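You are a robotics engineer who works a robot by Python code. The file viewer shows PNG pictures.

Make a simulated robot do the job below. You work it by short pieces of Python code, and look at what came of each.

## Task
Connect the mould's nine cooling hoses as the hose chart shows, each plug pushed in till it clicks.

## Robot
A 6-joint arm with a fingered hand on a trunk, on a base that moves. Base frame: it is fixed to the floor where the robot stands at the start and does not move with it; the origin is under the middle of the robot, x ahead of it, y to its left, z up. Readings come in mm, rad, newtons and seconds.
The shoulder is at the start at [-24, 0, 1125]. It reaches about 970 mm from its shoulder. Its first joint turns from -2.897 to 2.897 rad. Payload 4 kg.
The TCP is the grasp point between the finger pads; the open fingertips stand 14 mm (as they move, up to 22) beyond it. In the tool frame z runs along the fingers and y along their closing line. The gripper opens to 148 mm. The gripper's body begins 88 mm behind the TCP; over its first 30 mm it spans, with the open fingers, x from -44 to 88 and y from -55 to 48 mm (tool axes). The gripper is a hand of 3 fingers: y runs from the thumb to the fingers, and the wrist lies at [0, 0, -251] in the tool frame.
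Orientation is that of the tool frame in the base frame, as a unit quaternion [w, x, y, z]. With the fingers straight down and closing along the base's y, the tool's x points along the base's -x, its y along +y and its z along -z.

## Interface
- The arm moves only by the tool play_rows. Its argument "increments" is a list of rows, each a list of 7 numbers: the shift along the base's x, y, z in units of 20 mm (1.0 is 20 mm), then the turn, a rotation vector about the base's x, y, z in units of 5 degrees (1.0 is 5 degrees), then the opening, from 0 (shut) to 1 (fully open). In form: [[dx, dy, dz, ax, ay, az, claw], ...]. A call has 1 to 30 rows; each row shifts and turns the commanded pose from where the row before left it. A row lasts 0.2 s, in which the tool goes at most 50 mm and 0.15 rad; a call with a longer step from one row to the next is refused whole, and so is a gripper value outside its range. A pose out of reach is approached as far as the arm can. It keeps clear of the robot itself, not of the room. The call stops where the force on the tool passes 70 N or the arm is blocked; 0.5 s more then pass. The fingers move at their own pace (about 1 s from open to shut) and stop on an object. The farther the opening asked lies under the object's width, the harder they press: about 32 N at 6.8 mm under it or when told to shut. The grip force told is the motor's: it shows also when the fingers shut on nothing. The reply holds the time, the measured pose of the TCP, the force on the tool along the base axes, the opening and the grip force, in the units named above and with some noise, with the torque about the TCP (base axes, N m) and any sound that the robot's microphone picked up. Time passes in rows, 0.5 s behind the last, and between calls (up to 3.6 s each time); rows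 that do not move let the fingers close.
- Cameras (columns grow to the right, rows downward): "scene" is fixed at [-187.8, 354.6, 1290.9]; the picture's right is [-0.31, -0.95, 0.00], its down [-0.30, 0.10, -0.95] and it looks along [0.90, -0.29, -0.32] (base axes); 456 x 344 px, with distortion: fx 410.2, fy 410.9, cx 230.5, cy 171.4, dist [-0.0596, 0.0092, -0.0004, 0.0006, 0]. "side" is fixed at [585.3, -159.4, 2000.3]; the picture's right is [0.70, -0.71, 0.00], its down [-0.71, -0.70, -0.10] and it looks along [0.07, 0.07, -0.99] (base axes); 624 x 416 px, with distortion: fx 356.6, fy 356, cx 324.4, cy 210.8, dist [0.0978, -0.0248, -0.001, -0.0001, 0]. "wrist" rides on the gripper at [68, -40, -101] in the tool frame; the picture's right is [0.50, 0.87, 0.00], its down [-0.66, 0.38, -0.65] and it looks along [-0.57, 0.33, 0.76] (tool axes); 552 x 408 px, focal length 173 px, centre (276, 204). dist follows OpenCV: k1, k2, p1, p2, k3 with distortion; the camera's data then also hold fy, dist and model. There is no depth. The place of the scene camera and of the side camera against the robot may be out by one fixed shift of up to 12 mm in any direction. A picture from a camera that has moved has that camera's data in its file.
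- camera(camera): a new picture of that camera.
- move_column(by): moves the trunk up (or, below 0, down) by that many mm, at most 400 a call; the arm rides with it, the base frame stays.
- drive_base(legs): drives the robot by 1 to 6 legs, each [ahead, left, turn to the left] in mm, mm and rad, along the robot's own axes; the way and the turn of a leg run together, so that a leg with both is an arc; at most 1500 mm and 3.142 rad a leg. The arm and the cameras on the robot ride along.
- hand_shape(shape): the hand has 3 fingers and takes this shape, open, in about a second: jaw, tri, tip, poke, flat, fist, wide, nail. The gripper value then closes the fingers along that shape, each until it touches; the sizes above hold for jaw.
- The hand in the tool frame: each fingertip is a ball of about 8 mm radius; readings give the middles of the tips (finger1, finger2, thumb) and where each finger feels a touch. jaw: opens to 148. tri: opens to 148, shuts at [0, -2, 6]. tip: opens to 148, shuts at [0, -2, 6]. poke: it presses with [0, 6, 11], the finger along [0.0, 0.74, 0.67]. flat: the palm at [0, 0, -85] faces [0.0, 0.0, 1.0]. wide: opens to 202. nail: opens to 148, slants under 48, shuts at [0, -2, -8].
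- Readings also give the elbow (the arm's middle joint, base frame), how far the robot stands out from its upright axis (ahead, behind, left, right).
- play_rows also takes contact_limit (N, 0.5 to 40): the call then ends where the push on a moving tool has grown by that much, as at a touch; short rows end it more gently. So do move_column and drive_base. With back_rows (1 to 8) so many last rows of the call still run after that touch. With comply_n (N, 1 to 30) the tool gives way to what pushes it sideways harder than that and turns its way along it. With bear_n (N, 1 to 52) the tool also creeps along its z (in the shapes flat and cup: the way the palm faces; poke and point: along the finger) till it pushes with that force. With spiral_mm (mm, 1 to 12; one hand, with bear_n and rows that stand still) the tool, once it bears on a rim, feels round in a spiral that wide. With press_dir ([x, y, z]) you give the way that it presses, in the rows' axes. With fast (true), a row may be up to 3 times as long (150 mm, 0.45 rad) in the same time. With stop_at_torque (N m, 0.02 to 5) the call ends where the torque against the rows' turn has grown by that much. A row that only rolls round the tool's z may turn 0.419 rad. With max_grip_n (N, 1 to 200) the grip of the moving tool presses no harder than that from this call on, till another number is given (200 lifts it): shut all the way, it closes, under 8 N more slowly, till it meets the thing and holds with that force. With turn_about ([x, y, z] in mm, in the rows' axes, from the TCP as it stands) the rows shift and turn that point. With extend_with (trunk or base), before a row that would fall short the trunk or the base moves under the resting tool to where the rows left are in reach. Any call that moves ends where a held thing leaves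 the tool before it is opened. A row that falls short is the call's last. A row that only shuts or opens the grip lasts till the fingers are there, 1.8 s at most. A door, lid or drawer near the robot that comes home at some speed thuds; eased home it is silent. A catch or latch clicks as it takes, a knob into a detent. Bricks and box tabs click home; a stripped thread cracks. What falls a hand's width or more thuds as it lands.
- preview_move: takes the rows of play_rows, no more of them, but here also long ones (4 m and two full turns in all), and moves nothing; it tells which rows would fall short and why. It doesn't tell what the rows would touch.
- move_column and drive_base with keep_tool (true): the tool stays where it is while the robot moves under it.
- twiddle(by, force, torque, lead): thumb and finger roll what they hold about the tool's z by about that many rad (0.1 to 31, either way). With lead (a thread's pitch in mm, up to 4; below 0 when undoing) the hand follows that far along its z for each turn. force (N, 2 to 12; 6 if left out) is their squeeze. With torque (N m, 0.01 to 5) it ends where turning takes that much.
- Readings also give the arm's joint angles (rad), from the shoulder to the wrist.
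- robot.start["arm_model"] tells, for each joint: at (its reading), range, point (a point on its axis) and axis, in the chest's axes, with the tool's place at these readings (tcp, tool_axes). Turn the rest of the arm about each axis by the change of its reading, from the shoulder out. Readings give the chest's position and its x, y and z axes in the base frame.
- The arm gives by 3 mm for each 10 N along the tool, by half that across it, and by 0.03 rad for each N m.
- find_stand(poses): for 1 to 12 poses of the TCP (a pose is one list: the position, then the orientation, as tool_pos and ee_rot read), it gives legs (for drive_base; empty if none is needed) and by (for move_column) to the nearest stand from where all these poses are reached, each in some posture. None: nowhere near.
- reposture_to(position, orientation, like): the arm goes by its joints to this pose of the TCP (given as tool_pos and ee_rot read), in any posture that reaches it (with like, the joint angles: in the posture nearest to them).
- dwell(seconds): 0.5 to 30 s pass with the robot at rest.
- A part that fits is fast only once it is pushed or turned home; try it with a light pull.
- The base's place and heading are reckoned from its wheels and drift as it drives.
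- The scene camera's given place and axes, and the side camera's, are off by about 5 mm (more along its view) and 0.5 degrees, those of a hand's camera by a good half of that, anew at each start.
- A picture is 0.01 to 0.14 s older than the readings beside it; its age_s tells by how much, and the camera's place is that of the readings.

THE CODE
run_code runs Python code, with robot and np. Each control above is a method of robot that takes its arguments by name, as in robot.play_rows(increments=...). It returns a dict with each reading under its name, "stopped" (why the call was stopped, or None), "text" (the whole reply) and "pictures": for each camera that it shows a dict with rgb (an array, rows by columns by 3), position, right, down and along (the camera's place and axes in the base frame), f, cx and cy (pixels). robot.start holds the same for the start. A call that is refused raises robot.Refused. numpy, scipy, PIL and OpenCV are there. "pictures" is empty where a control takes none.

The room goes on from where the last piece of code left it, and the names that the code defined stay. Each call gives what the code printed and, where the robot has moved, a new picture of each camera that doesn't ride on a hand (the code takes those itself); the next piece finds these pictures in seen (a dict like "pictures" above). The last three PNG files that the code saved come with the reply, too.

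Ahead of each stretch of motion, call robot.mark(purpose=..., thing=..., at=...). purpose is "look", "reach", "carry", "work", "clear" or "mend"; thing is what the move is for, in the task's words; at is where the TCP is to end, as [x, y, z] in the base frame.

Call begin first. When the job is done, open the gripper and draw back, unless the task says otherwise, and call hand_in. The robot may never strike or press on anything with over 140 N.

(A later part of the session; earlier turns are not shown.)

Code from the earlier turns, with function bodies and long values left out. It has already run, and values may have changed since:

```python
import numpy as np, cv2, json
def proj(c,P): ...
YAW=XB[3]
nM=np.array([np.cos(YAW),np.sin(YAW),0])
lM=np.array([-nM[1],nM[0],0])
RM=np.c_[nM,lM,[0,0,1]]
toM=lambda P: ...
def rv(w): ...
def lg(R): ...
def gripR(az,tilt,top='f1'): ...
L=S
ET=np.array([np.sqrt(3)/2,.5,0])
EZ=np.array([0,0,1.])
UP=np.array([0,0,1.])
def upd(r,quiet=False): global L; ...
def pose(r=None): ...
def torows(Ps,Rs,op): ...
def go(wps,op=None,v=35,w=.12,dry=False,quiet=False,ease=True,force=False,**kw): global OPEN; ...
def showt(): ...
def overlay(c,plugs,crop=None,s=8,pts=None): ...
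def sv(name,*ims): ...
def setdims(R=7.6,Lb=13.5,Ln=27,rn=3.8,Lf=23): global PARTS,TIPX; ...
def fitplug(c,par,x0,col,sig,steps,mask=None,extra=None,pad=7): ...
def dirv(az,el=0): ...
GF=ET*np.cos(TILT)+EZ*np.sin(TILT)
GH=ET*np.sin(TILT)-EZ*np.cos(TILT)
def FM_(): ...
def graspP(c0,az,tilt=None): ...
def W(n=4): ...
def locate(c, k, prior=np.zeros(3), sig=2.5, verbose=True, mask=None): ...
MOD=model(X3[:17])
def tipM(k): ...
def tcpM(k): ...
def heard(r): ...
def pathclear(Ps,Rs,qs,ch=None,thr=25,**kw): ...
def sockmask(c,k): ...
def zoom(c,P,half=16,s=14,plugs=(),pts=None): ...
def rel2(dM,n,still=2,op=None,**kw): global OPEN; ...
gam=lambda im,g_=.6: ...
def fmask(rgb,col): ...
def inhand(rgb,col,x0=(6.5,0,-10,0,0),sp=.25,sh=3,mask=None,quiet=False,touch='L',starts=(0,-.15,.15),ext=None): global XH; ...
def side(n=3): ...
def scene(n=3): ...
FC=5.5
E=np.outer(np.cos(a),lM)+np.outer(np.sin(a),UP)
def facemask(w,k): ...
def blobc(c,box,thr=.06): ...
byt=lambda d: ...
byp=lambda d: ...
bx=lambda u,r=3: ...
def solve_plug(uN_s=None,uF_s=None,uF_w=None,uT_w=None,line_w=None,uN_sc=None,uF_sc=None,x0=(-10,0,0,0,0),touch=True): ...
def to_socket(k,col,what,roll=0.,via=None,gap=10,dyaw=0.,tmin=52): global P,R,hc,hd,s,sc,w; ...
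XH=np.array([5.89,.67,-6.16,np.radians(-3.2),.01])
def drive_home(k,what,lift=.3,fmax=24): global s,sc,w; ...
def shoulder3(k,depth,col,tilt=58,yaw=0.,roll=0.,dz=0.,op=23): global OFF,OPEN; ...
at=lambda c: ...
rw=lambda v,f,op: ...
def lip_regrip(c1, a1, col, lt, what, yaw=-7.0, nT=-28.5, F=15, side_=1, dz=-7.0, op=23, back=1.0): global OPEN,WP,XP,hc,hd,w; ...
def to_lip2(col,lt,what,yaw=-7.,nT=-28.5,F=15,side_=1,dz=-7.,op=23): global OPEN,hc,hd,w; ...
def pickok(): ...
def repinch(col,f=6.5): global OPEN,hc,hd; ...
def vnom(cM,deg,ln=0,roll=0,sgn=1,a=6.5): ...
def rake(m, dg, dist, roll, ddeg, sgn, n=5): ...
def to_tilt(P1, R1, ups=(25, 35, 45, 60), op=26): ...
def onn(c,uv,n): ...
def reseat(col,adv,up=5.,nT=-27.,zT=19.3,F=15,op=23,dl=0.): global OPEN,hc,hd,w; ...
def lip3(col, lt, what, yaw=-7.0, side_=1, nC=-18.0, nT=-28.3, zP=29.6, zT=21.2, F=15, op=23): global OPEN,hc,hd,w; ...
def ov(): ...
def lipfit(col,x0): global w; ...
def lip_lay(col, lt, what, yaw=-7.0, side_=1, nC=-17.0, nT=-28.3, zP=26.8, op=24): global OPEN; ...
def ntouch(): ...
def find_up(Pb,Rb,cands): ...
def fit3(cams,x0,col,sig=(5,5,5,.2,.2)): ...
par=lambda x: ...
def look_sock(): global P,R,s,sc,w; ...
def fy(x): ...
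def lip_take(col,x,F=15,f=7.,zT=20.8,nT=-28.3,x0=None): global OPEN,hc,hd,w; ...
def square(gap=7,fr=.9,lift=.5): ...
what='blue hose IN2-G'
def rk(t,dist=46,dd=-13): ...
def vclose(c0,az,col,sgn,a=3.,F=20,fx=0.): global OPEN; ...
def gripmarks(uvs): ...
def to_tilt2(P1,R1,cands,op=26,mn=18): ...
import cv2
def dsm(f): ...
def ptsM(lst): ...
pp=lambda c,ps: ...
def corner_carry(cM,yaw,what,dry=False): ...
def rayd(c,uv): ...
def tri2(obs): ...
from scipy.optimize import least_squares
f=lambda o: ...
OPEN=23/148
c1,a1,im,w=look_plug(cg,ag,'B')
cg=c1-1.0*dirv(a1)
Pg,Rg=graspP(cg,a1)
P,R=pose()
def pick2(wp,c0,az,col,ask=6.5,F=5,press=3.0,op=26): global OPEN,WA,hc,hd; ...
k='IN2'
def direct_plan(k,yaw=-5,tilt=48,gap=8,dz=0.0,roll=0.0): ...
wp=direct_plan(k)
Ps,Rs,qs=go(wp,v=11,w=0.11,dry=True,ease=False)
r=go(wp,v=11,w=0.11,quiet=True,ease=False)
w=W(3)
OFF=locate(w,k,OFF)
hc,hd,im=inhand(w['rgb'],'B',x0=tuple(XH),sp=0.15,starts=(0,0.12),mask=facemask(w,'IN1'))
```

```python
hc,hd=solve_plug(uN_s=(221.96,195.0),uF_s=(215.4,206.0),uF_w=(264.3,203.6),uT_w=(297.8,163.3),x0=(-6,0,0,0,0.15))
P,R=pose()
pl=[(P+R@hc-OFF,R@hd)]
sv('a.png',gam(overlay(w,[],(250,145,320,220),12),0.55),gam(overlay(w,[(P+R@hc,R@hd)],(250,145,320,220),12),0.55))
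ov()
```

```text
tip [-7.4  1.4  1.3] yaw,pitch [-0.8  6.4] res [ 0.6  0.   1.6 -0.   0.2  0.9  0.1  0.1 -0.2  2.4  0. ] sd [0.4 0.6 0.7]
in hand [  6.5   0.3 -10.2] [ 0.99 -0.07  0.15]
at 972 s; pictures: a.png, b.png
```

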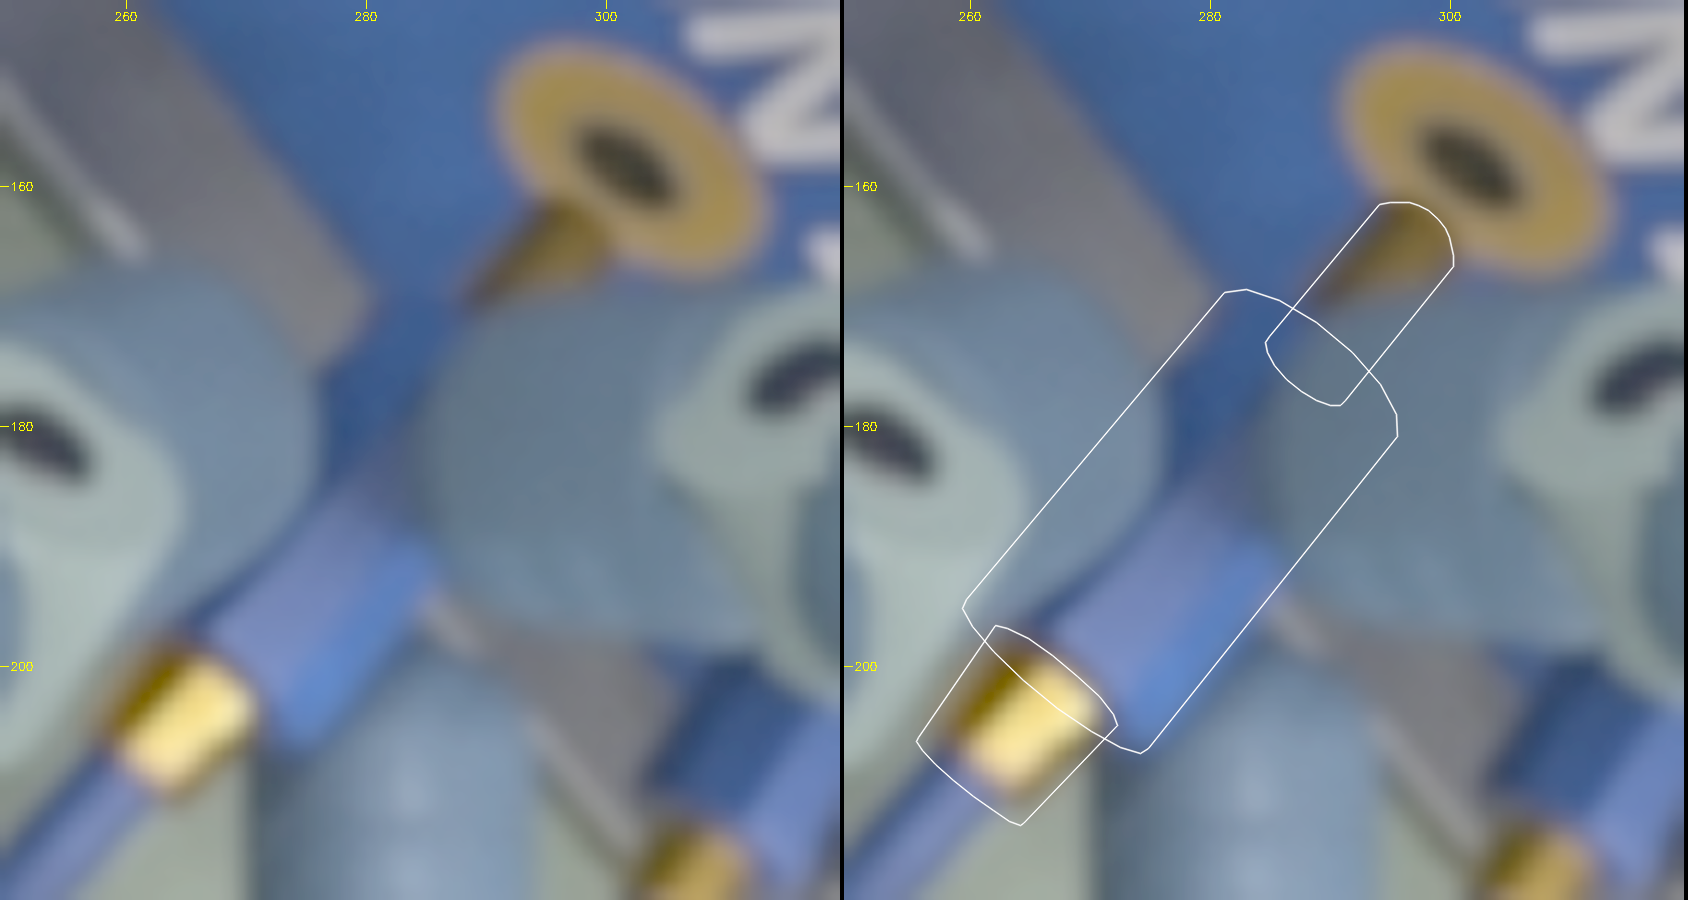

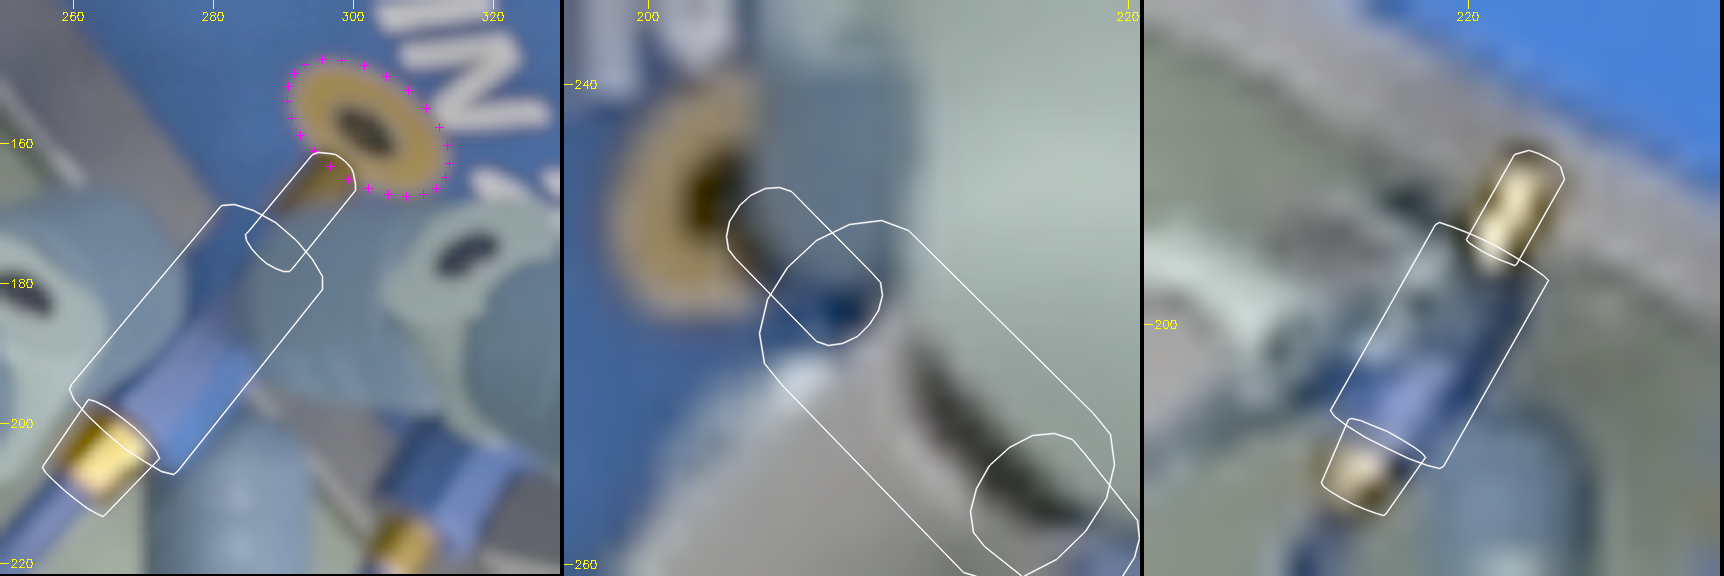

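```python
def nose_in(k,what,lift=0.2,fr=0.7,depth=9.5,cl=4,dry=False):
    P,R=pose();t=tipM(k)
    a_=np.cross(R@hd,nM);R1=rv(a_*fr)@R;tip=hc+TIPX*hd;S_=MOD[k]+OFF+lift*UP
    at=lambda n,Rr:(S_+n*nM-Rr@tip,Rr)
    wp=[at(min(-3.5,t[0]+3),rv(a_*fr*0.7)@R),at(1.5,R1),at(depth,R1)]
    Ps,Rs,qs=go(wp,v=3,w=0.05,ease=False,dry=True);pathclear(Ps,Rs,qs,r=14,thr=15)
    if dry: return
    robot.mark(purpose='work',thing=what+', plug into '+k,at=list(map(float,wp[-1][0])))
    r=go(wp,v=3,w=0.05,ease=False,contact_limit=cl,quiet=True)
    print('in',tipM(k).round(1),FM_().round(1),heard(r),r['gripper_force'],r['grip_width']);showt()
    return r
r=nose_in(k,what)
w=W(3);s=side(3);sc=scene(3)
ov()
```

```text
rows 7 ikerr 0.0000 margin 0.34 maxstep 0.07 minJ6 0.49 qend [ 0.02  0.65  2.14  0.32 -0.49  0.92]
clear {'blue': (1.9, 'sph3', 'row7'), 'plugIN3': (9.2, 'sph13', 'row7')}
in [ 9.4 -0.9  2.6] [-2.9  0.2  1.2] [] 4.9 13.7
tips(f,s,h) [[9.1, 0.4, 6.2], [0.3, 14.2, -8.3], [-0.2, -12.2, -8.4]] touch [None, [0.3, 7.8, -12.0], [0.8, -6.0, -10.8]]
at 974 s; pictures: scene, side, b.png
```

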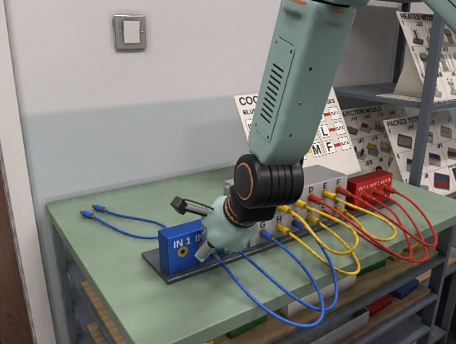

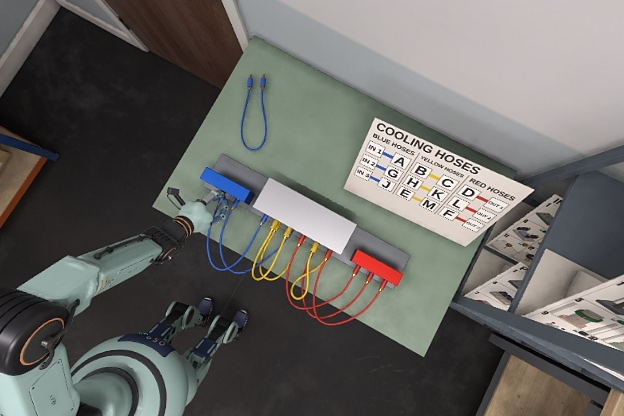

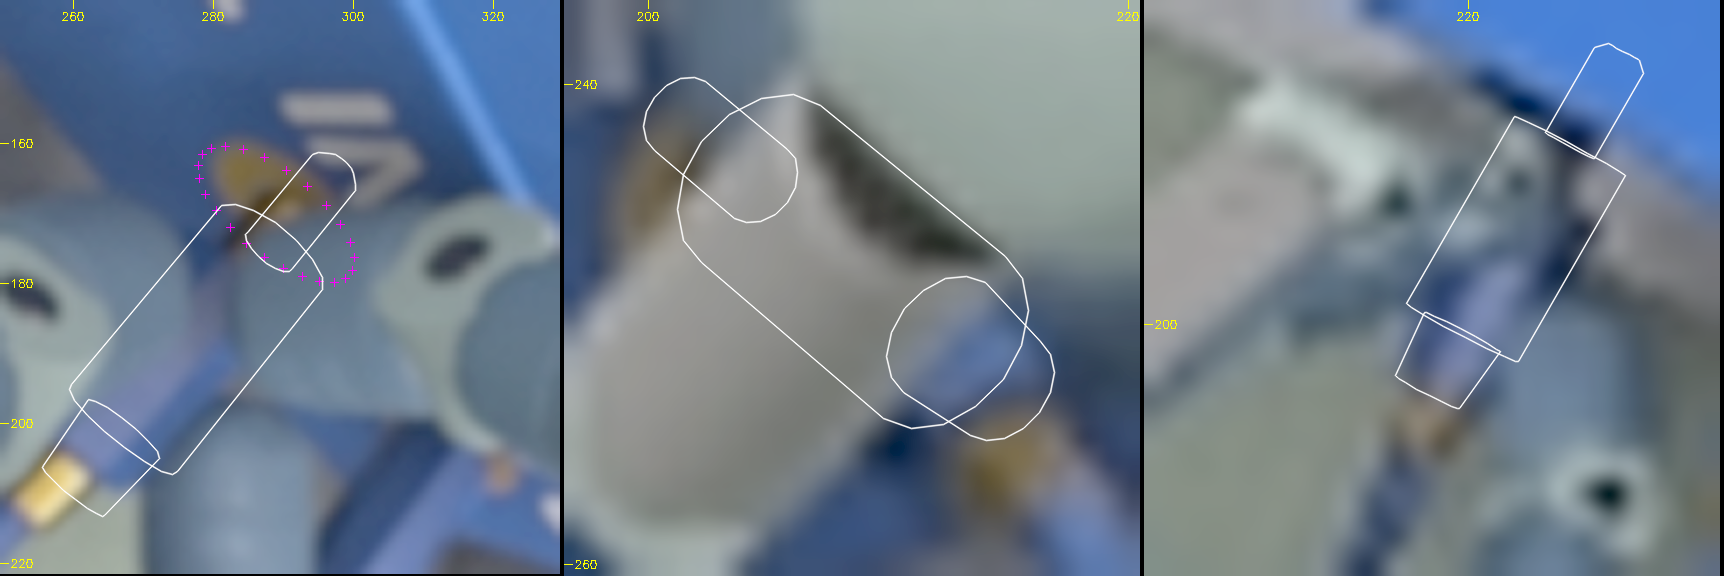

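```python
w=W(5);s=side(5);sc=scene(5)
P,R=pose()
print(toM(P),tcpM(k),FM_(),L['touch'])
OFFn=locate(w,k,OFF)
sv('a.png',gam(overlay(w,[],(240,150,310,230),12),0.5),gam(overlay(w,[],(272,155,302,185),30),0.45))
sv('b.png',gam(zoom(sc,MOD[k]-30*nM,13,30),0.6),gam(zoom(s,MOD[k]-30*nM,13,30),0.7))
```

```text
[-27.83 258.83  61.63] [-23.39  -0.22  12.67] [-2.85  0.24  1.2 ] [None, [-11.7, 2.3, 7.9], [-3.7, -9.1, 7.6]]
rings [('IN1', [3.0, 4.2], np.float64(10.45), 43)] off M [-3.67  2.46  2.23] res 0.0 dP [-0.32 -1.21 -0.04]
at 974 s; pictures: a.png, b.png
```

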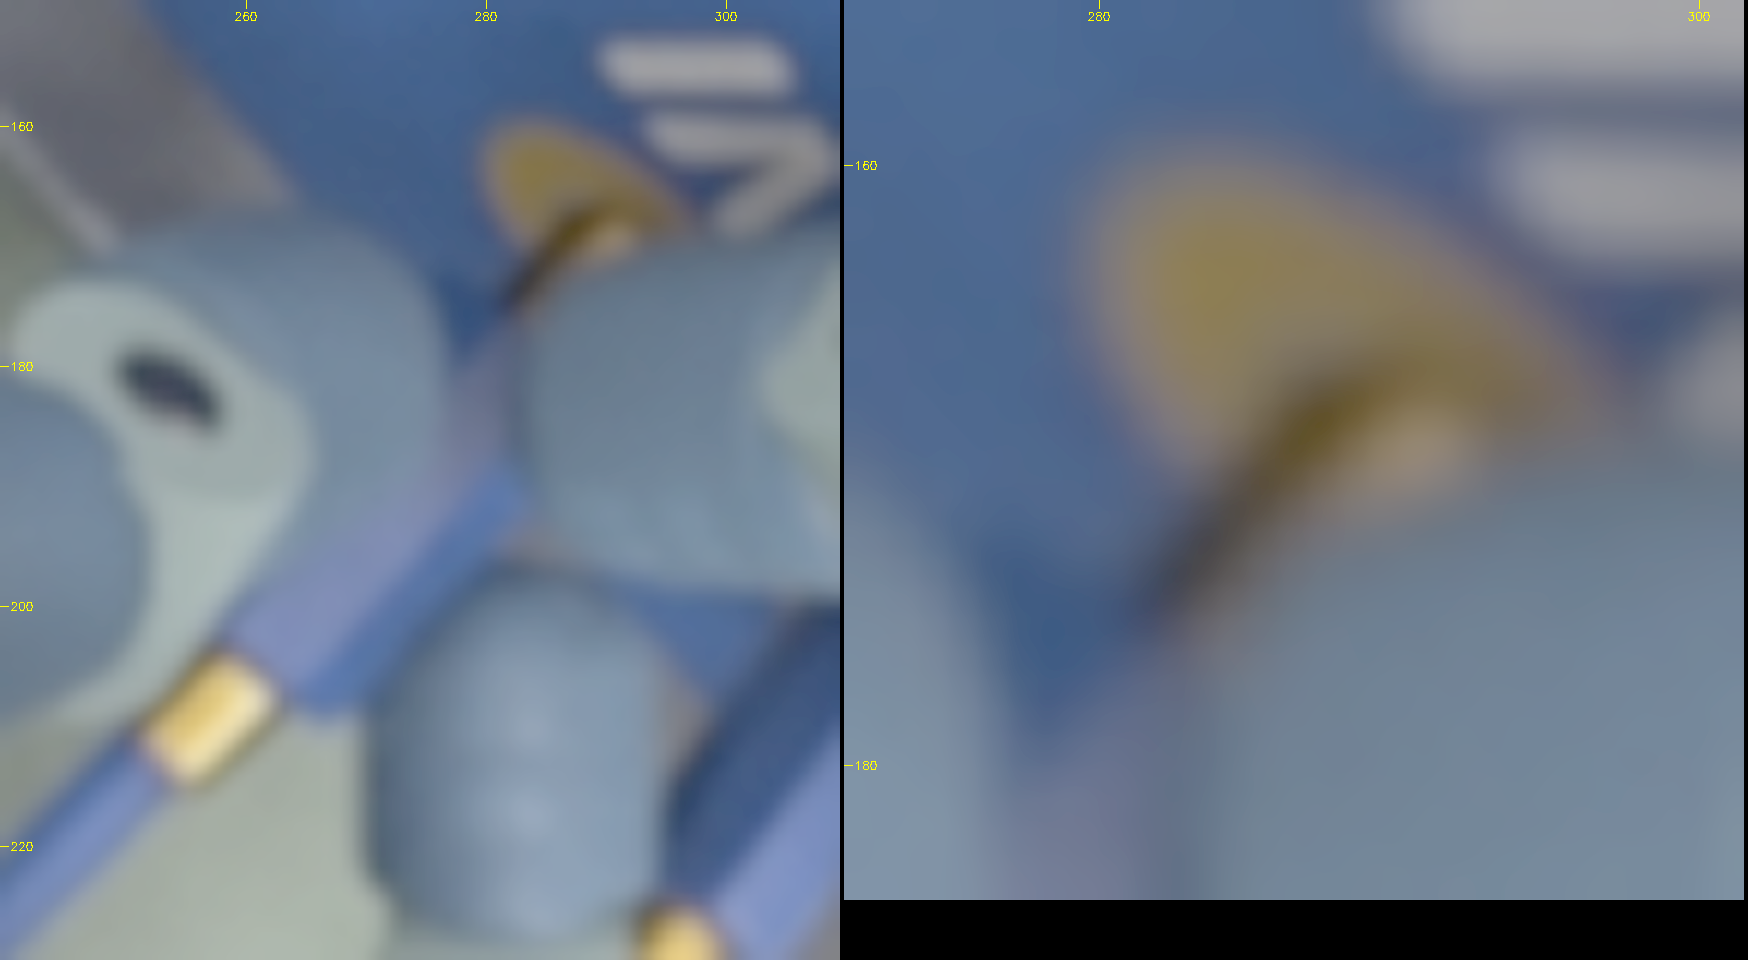

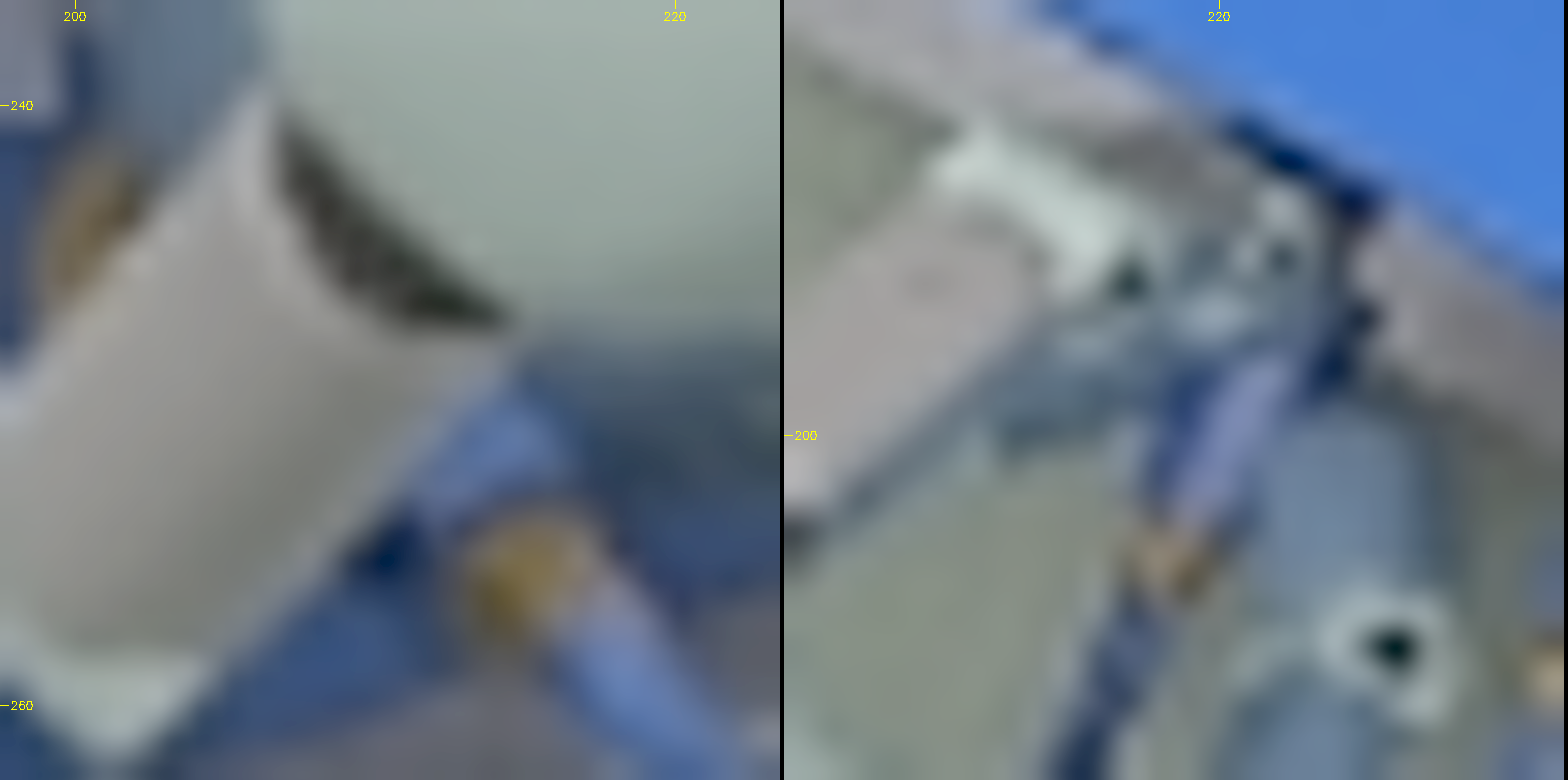

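```python
x,res=tri2([(s,(218.43,204.2)),(sc,(215.0,255.8))]);print('ferrule rel socket',(x-MOD[k])@RM,res)
print('ring centre px',proj(w,MOD[k]+OFF),proj(w,MOD[k]+OFFn))
OFF=(OFF+OFFn)/2
hcA,hdA=hc.copy(),hd.copy()
hc,hd=solve_plug(uF_s=(218.43,204.2),uF_w=(256.75,209.3),uT_w=(290.6,168.3),uF_sc=(215.0,255.8),x0=(0,0,1,0,0.1))
P,R=pose()
sv('a.png',gam(overlay(w,[(P+R@hc,R@hd)],(240,150,310,230),11,proj(w,np.vstack([MOD[k]+OFF+10.6*E,MOD[k]+OFF+3.8*E]))),0.5))
ov()
```

```text
ferrule rel socket [-43.52  -0.6   -4.27] [array([-0.2, -0.4]), array([0.6, 0.2])]
ring centre px [[288.75 170.51]] [[290.01 169.61]]
tip [ 2.3 -0.4 -0.7] yaw,pitch [0.5 3.9] res [-0.2 -1.3 -0.6 -0.2  0.2  0.1  1.5 -0.6  0.6  0.1] sd [0.4 0.8 1.2]
in hand [  0.6   0.5 -14.9] [ 0.98 -0.08  0.18]
at 974 s; pictures: a.png, b.png
```

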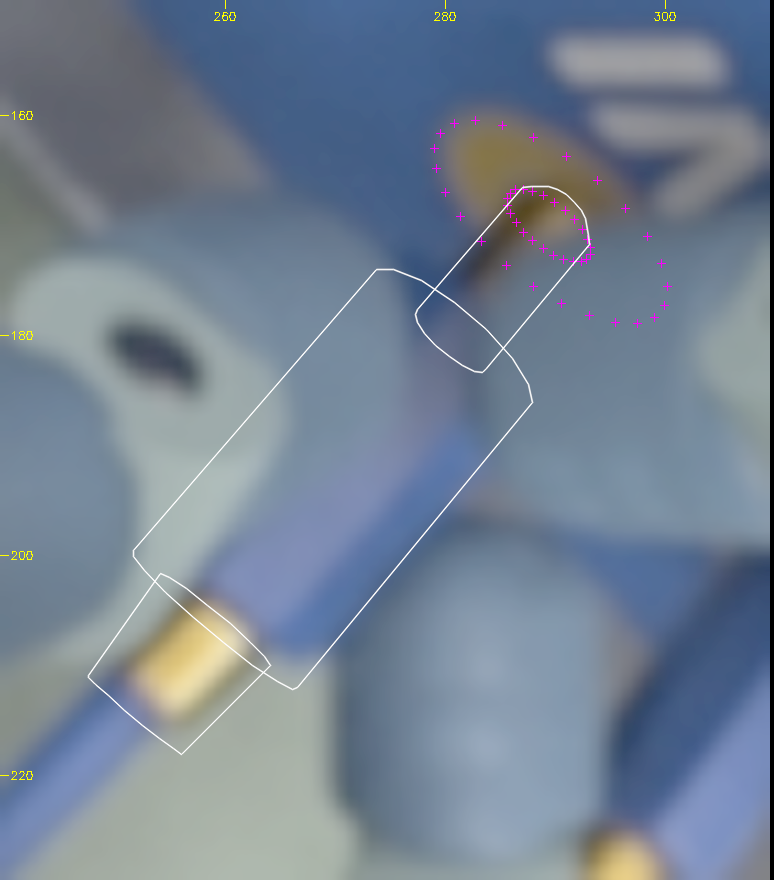

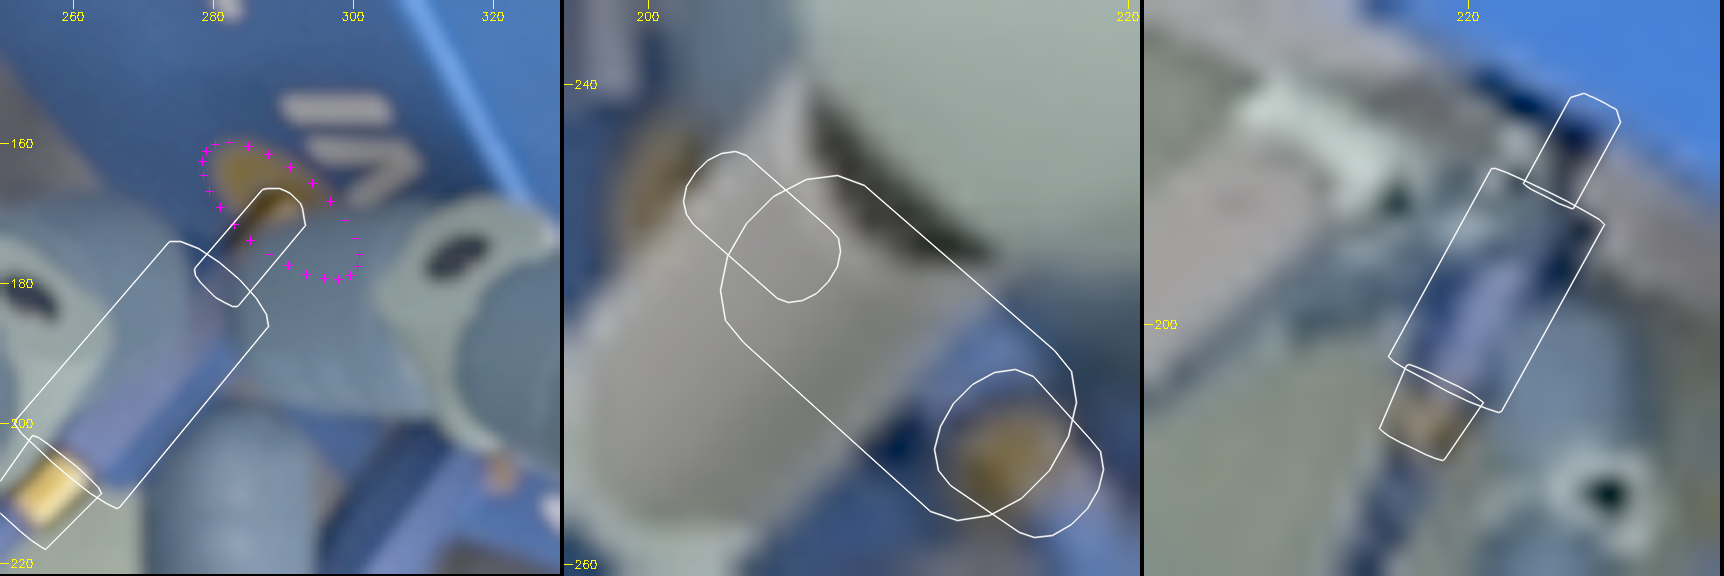

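```python
fe=MOD['IN3']-31.5*nM
print(proj(s,fe),proj(sc,fe),proj(w,fe+OFF))
sv('b.png',gam(zoom(sc,fe,10,30,pts=proj(sc,fe)),0.6),gam(zoom(s,fe,10,30,pts=proj(s,fe)),0.7),gam(zoom(w,fe+OFF,25,12,plugs=[(MOD['IN3']+OFF-13.5*nM,nM)]),0.6))
sv('a.png',gam(cv2.resize(w['rgb'],None,fx=2,fy=2,interpolation=cv2.INTER_CUBIC),0.7))
```

```text
[[232.61 207.21]] [[231.98 244.7 ]] [[294.11 228.83]]
at 974 s; pictures: b.png, a.png
```

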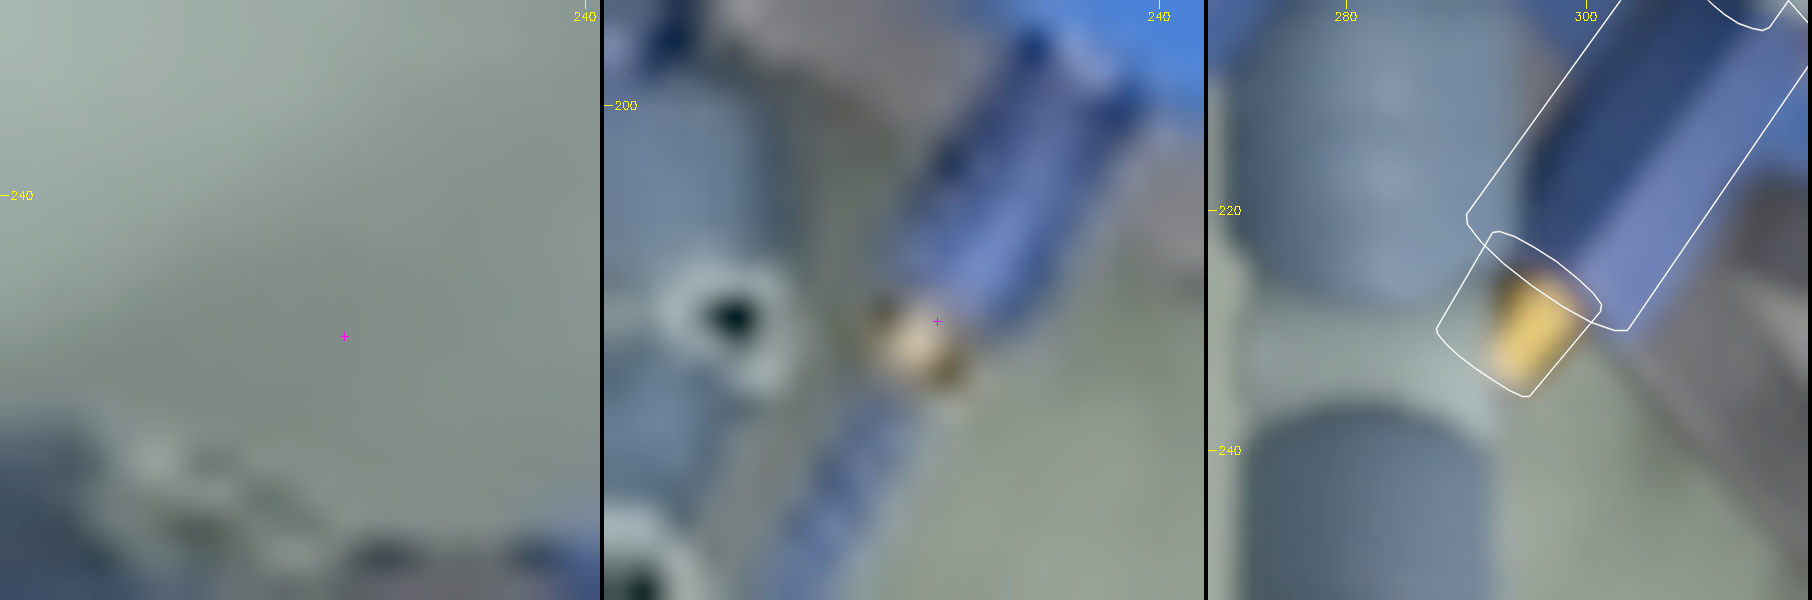

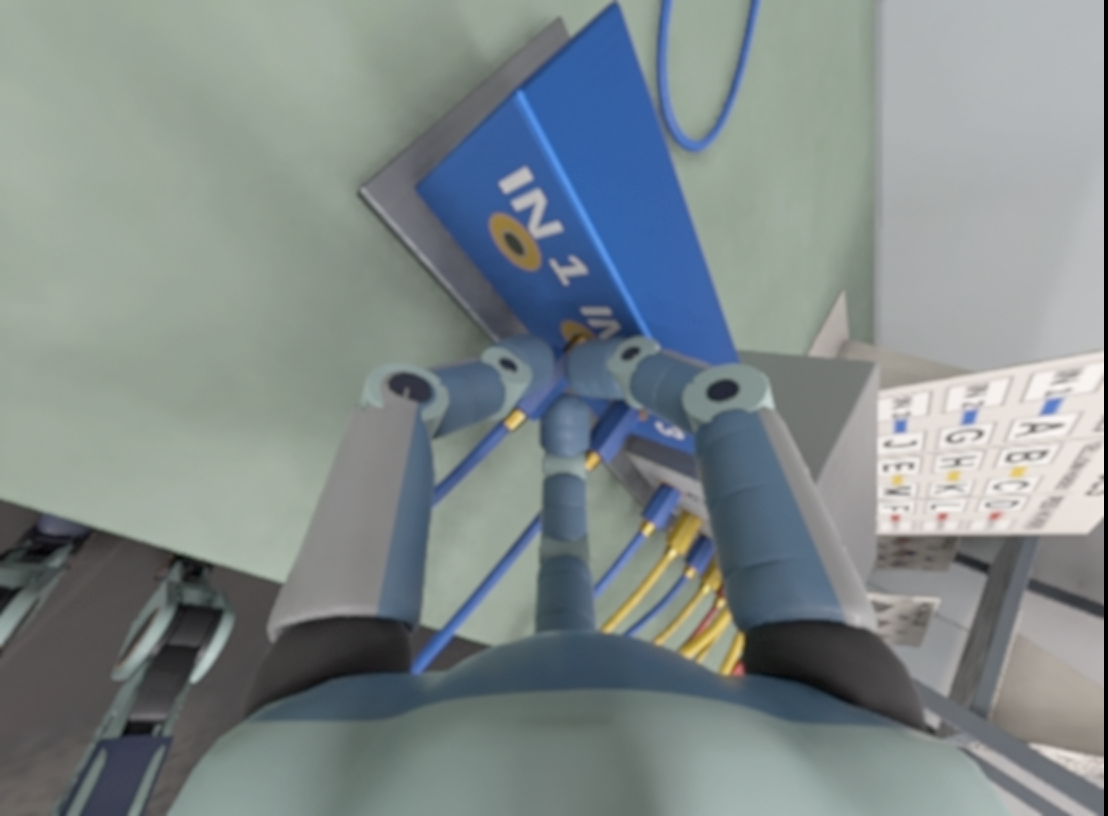

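```python
P,R=pose()
pin=R@(GF*0.0+GH*(-9.0))
def about(dM,dt):
    Q=rv(-lM*np.radians(dt))
    return (P+pin+RM@np.array(dM,float)-Q@pin,Q@R)
print('tilt now',np.degrees(np.arccos(-R[2,2])),'after',np.degrees(np.arccos(-about([0,0,0],6)[1][2,2])))
robot.mark(purpose='work',thing=what+', plug into IN2',at=list(map(float,about([4,0,3],6)[0])))
seq=[about([-0.3,0,1.4],2),about([0,0.2,2.8],4),about([1.3,0.3,3.1],5.5),about([2.8,0.3,3.1],6),about([4.2,0.3,3.1],6)]
rows=torows([P]+[a for a,b in seq],[R]+[b for a,b in seq],OPEN)
print(np.round(rows,2))
```

```text
tilt now 43.474031444904384 after 49.4576560505345
[[-0.03 -0.01  0.07  0.12 -0.38 -0.    0.04]
 [-0.    0.01  0.07  0.12 -0.38 -0.    0.04]
 [ 0.05  0.02  0.02  0.09 -0.29  0.    0.04]
 [ 0.07  0.02  0.    0.03 -0.1   0.    0.04]
 [ 0.07  0.02  0.    0.    0.    0.    0.04]]
at 974 s; pictures: none, as the robot has not moved
```

```python
r=upd(robot.play_rows(increments=rows),True)
print(r['stopped'],tcpM(k),FM_(),r['grip_width'],r['gripper_force'],heard(r));showt()
w=W(4);s=side(4);sc=scene(4)
P,R=pose()
def trio():
    sv('a.png',gam(overlay(w,[],(240,150,310,230),8),0.5),gam(zoom(sc,MOD[k]-30*nM,13,24),0.6),gam(zoom(s,MOD[k]-30*nM,13,24),0.7))
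trio()
```

```text
None [-22.29  -0.61  13.97] [-1.58 -1.4   1.9 ] 12.0 3.0 []
tips(f,s,h) [[10.0, 0.2, 6.3], [-0.2, 13.3, -8.4], [0.9, -8.9, -7.6]] touch [None, [3.5, 8.1, -14.5], [2.2, -3.5, -12.2]]
at 976 s; pictures: scene, side, a.png
```

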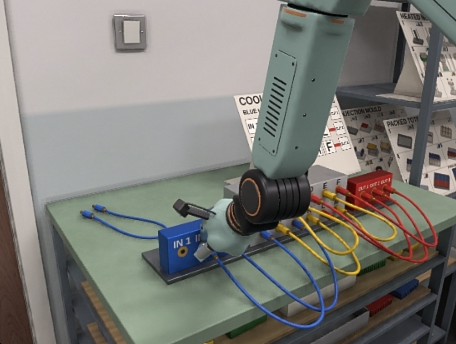

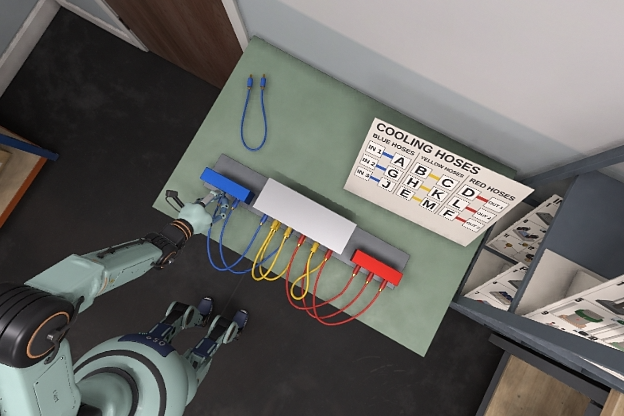

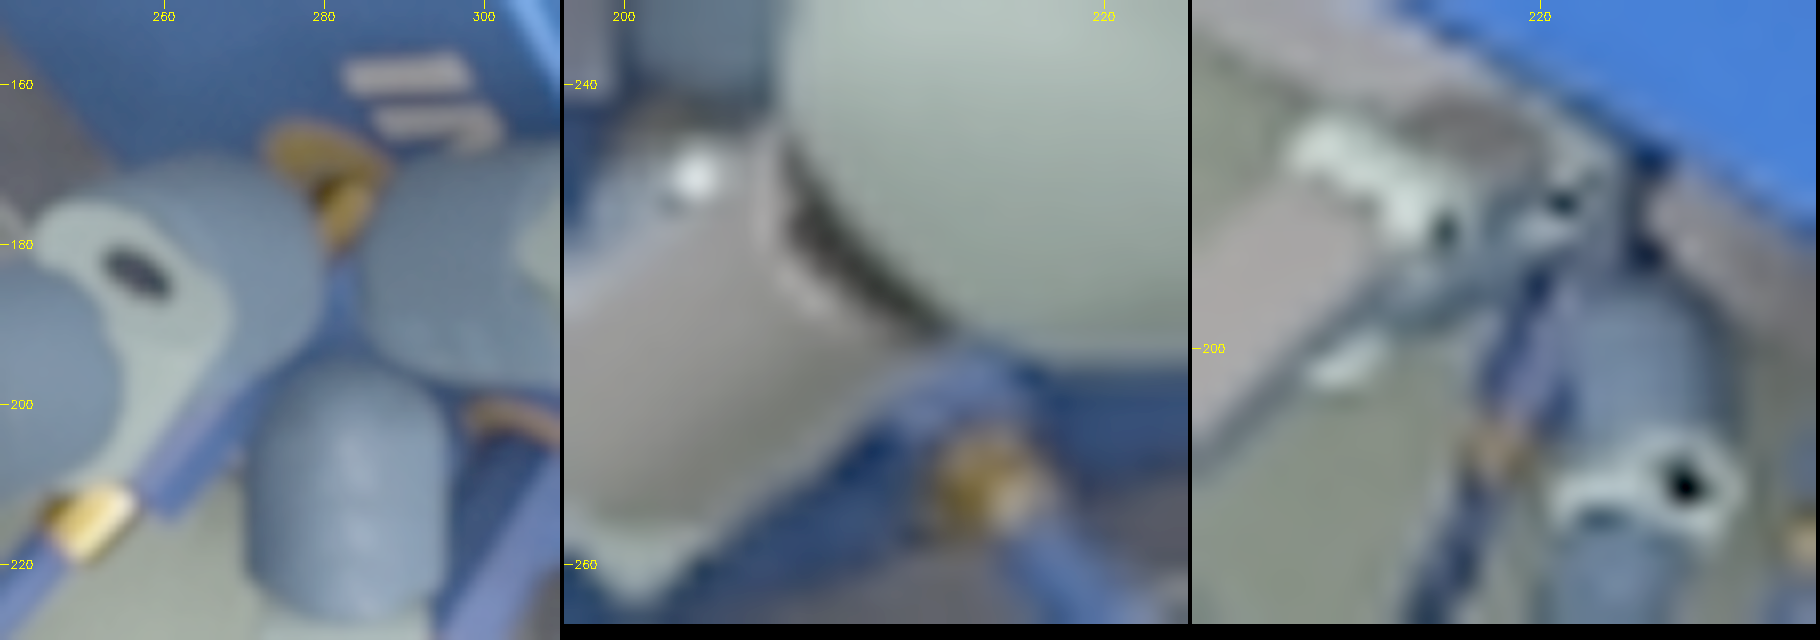

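```python
for c in shoulder3.__code__.co_consts:
    if hasattr(c,'co_code'): dsm(c)
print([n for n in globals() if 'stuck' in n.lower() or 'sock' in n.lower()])
x,res=tri2([(s,(218.3,204.35)),(sc,(215.3,256.6))]);print('ferrule rel socket',(x-MOD[k])@RM,res)
print(ET,EZ,GF,GH)
```

```text
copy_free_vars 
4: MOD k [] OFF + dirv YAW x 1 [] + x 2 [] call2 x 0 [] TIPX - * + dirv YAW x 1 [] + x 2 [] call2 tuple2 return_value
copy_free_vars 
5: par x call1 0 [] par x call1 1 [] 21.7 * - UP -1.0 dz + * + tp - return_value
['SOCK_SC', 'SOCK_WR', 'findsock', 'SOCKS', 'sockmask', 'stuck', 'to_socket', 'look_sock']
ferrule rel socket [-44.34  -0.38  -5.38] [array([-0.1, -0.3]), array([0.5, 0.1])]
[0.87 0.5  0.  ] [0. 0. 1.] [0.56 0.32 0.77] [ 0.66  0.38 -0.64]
at 976 s; pictures: none, as the robot has not moved
```

```python
parS=lambda x:(MOD[k]+OFF+dirv(YAW+x[1],x[2])*(x[0]-TIPX),dirv(YAW+x[1],x[2]))
def sh_target(x,R,dz=0.0):
    c,d=parS(x);return c-21.7*d+UP*(-1.0+dz)-R@(-6*ET+5.5*EZ)
P,R0=pose()
Rs_=gripR(YAW,np.radians(58))
x0=np.array([2.0,0.01,0.115])
tgt=sh_target(x0,Rs_)
print((tgt-MOD[k]-OFF)@RM,tcpM(k))
h=(P-tgt)@RM
wp=[(P+RM@np.array([-4.5,0,2.]),R0),(tgt+RM@np.array([7,0.3*h[1],9.]),rv(lg(Rs_@R0.T)*0.7)@R0),(tgt,Rs_)]
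Ps,Rs,qs=go(wp,v=7,w=0.09,ease=False,dry=True);pathclear(Ps,Rs,qs,r=20,thr=12)
robot.mark(purpose='work',thing='push plug home in IN2',at=list(map(float,tgt+12*nM)))
r=go(wp,op=23/148,v=7,w=0.09,ease=False,quiet=True)
print(r['stopped'],tcpM(k),FM_(),heard(r));showt()
w=W(4);s=side(4);sc=scene(4)
trio()
```

```text
[-48.37  -0.47   1.59] [-22.29  -0.61  13.97]
rows 5 ikerr 0.0000 margin 0.26 maxstep 0.10 minJ6 0.65 qend [ 0.04  0.77  2.3   0.12 -1.01  1.05]
clear {'blue': (0.1, 'sph1', 'row0'), 'plugIN3': (3.8, 'sph13', 'row0')}
None [-46.82   1.25   1.77] [-0.01  0.32 -0.5 ] []
tips(f,s,h) [[17.1, 0.2, 11.5], [-1.8, 16.8, -11.9], [-1.3, -16.0, -11.3]] touch []
at 977 s; pictures: scene, side, a.png
```

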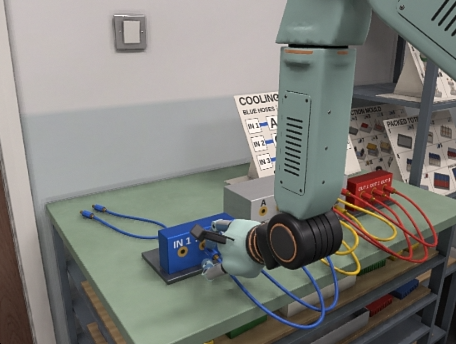

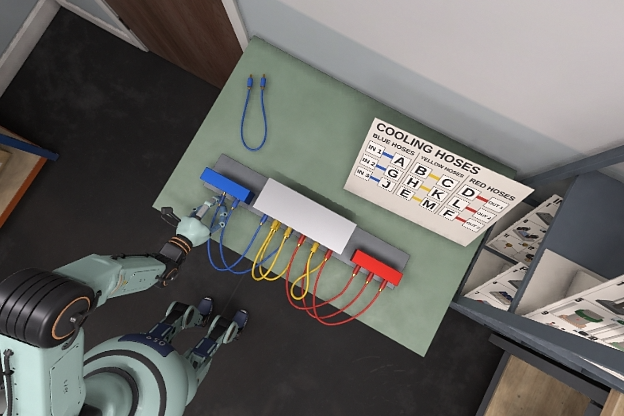

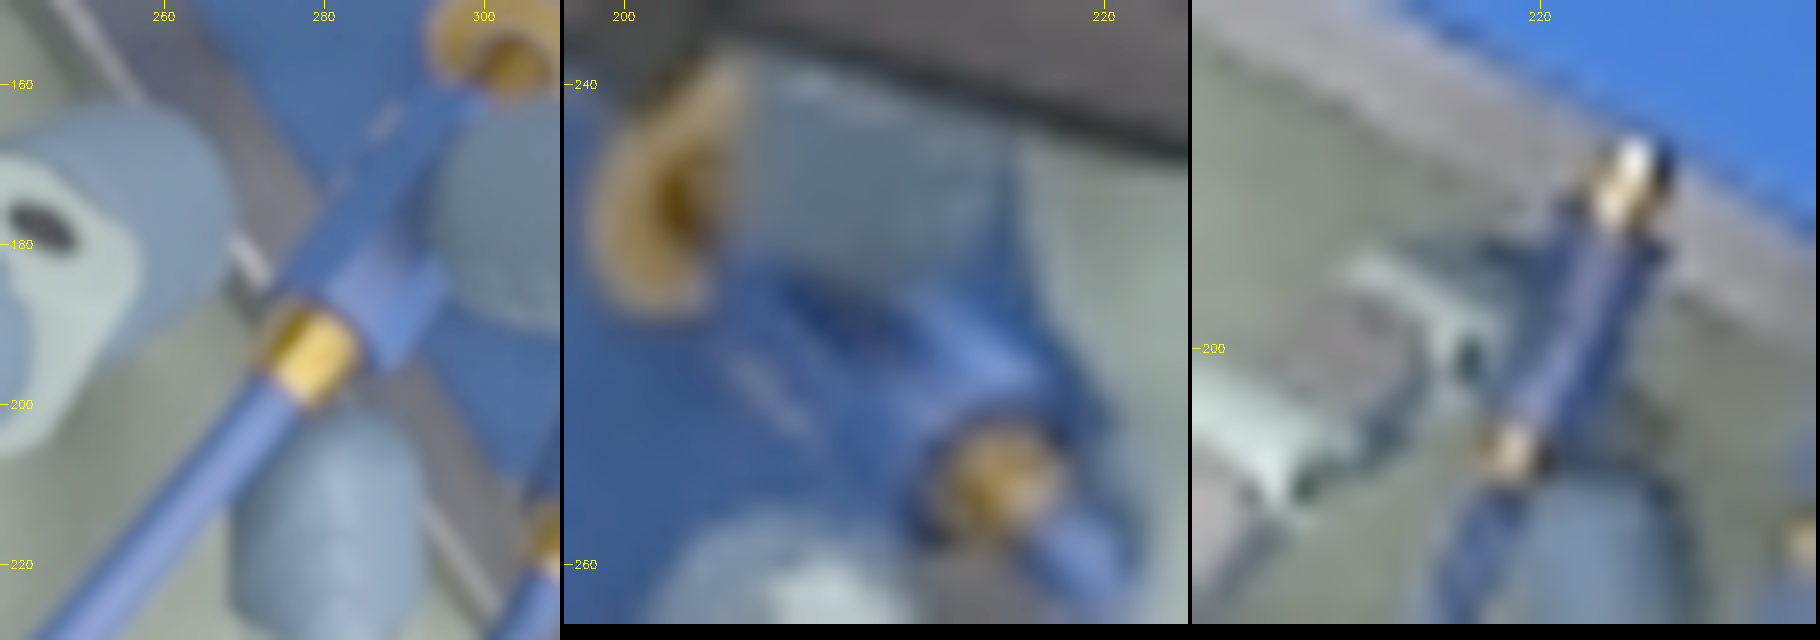

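```python
OFF=0.5*OFF+0.5*locate(w,k,OFF)
def fS(x):
    c,d=parS(x);fe=c-18*d
    return np.r_[(proj(w,fe)[0]-(278.2,193.8))/0.6,(proj(s,fe-OFF)[0]-(218.75+0.6,204.3-0.6))/0.5,(proj(sc,fe-OFF)[0]-(215.5,256.6))/0.7,(x-x0)/np.array([4,0.05,0.06])]
o=least_squares(fS,x0);x=o.x;print(x[0],np.degrees(x[1:]),o.fun.round(1))
x2,e=fitplug(w,parS,x,'B',[1.5,0.02,0.018],[0.3,0.015,0.015],fmask(w['rgb'],'B')*sockmask(w,k)*facemask(w,k));print(x2[0],np.degrees(x2[1:]),e)
P,R=pose()
print('err',(sh_target(x,R)-P)@RM,(sh_target(x2,R)-P)@RM)
sv('a.png',gam(overlay(w,[parS(x)],(245,135,330,225),8,proj(w,MOD[k]+OFF+10.6*E)),0.6),gam(overlay(w,[parS(x2)],(245,135,330,225),8),0.6))
```

```text
rings [('IN1', [2.3, 1.1], np.float64(10.64), 45), ('IN2', [2.0, 1.2], np.float64(10.5), 23)] off M [-4.89  2.45  1.74] res 0.3 dP [ 0.06 -1.15  2.24]
2.710558308553951 [2.43 8.61] [ 0.  -0.2 -0.6  0.1  0.5 -0.1  0.2  0.6  0.6]
2.3882968186743927 [ 3.71 10.29] 0.1562838243411284
err [-0.95 -3.17 -1.83] [-0.99 -4.21 -3.23]
at 977 s; pictures: a.png
```

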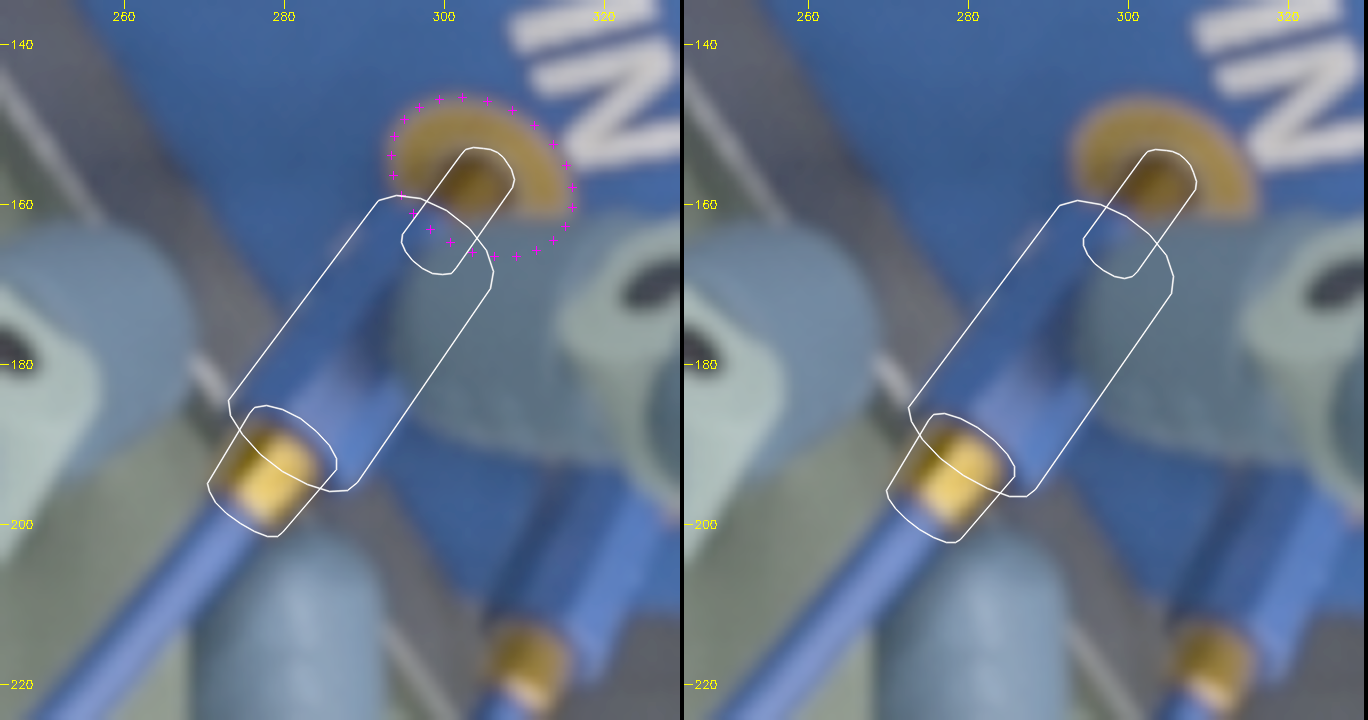

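```python
r=rel2(np.array([-1.0,-2.7,-0.8]),1,4,op=0,max_grip_n=8.5)
print('closed',tcpM(k),FM_().round(1),r['gripper_force'],r['grip_width'],heard(r));showt()
w=W(4);s=side(4);sc=scene(4)
trio()
```

```text
closed [-48.66  -2.78  -0.14] [-0.8  0.1  0.4] 4.7 7.4 []
tips(f,s,h) [[8.8, 0.7, 4.0], [-0.2, 11.3, -7.6], [0.9, -5.0, -3.9]] touch [None, [3.0, 6.8, -12.5], None]
at 979 s; pictures: scene, side, a.png
```

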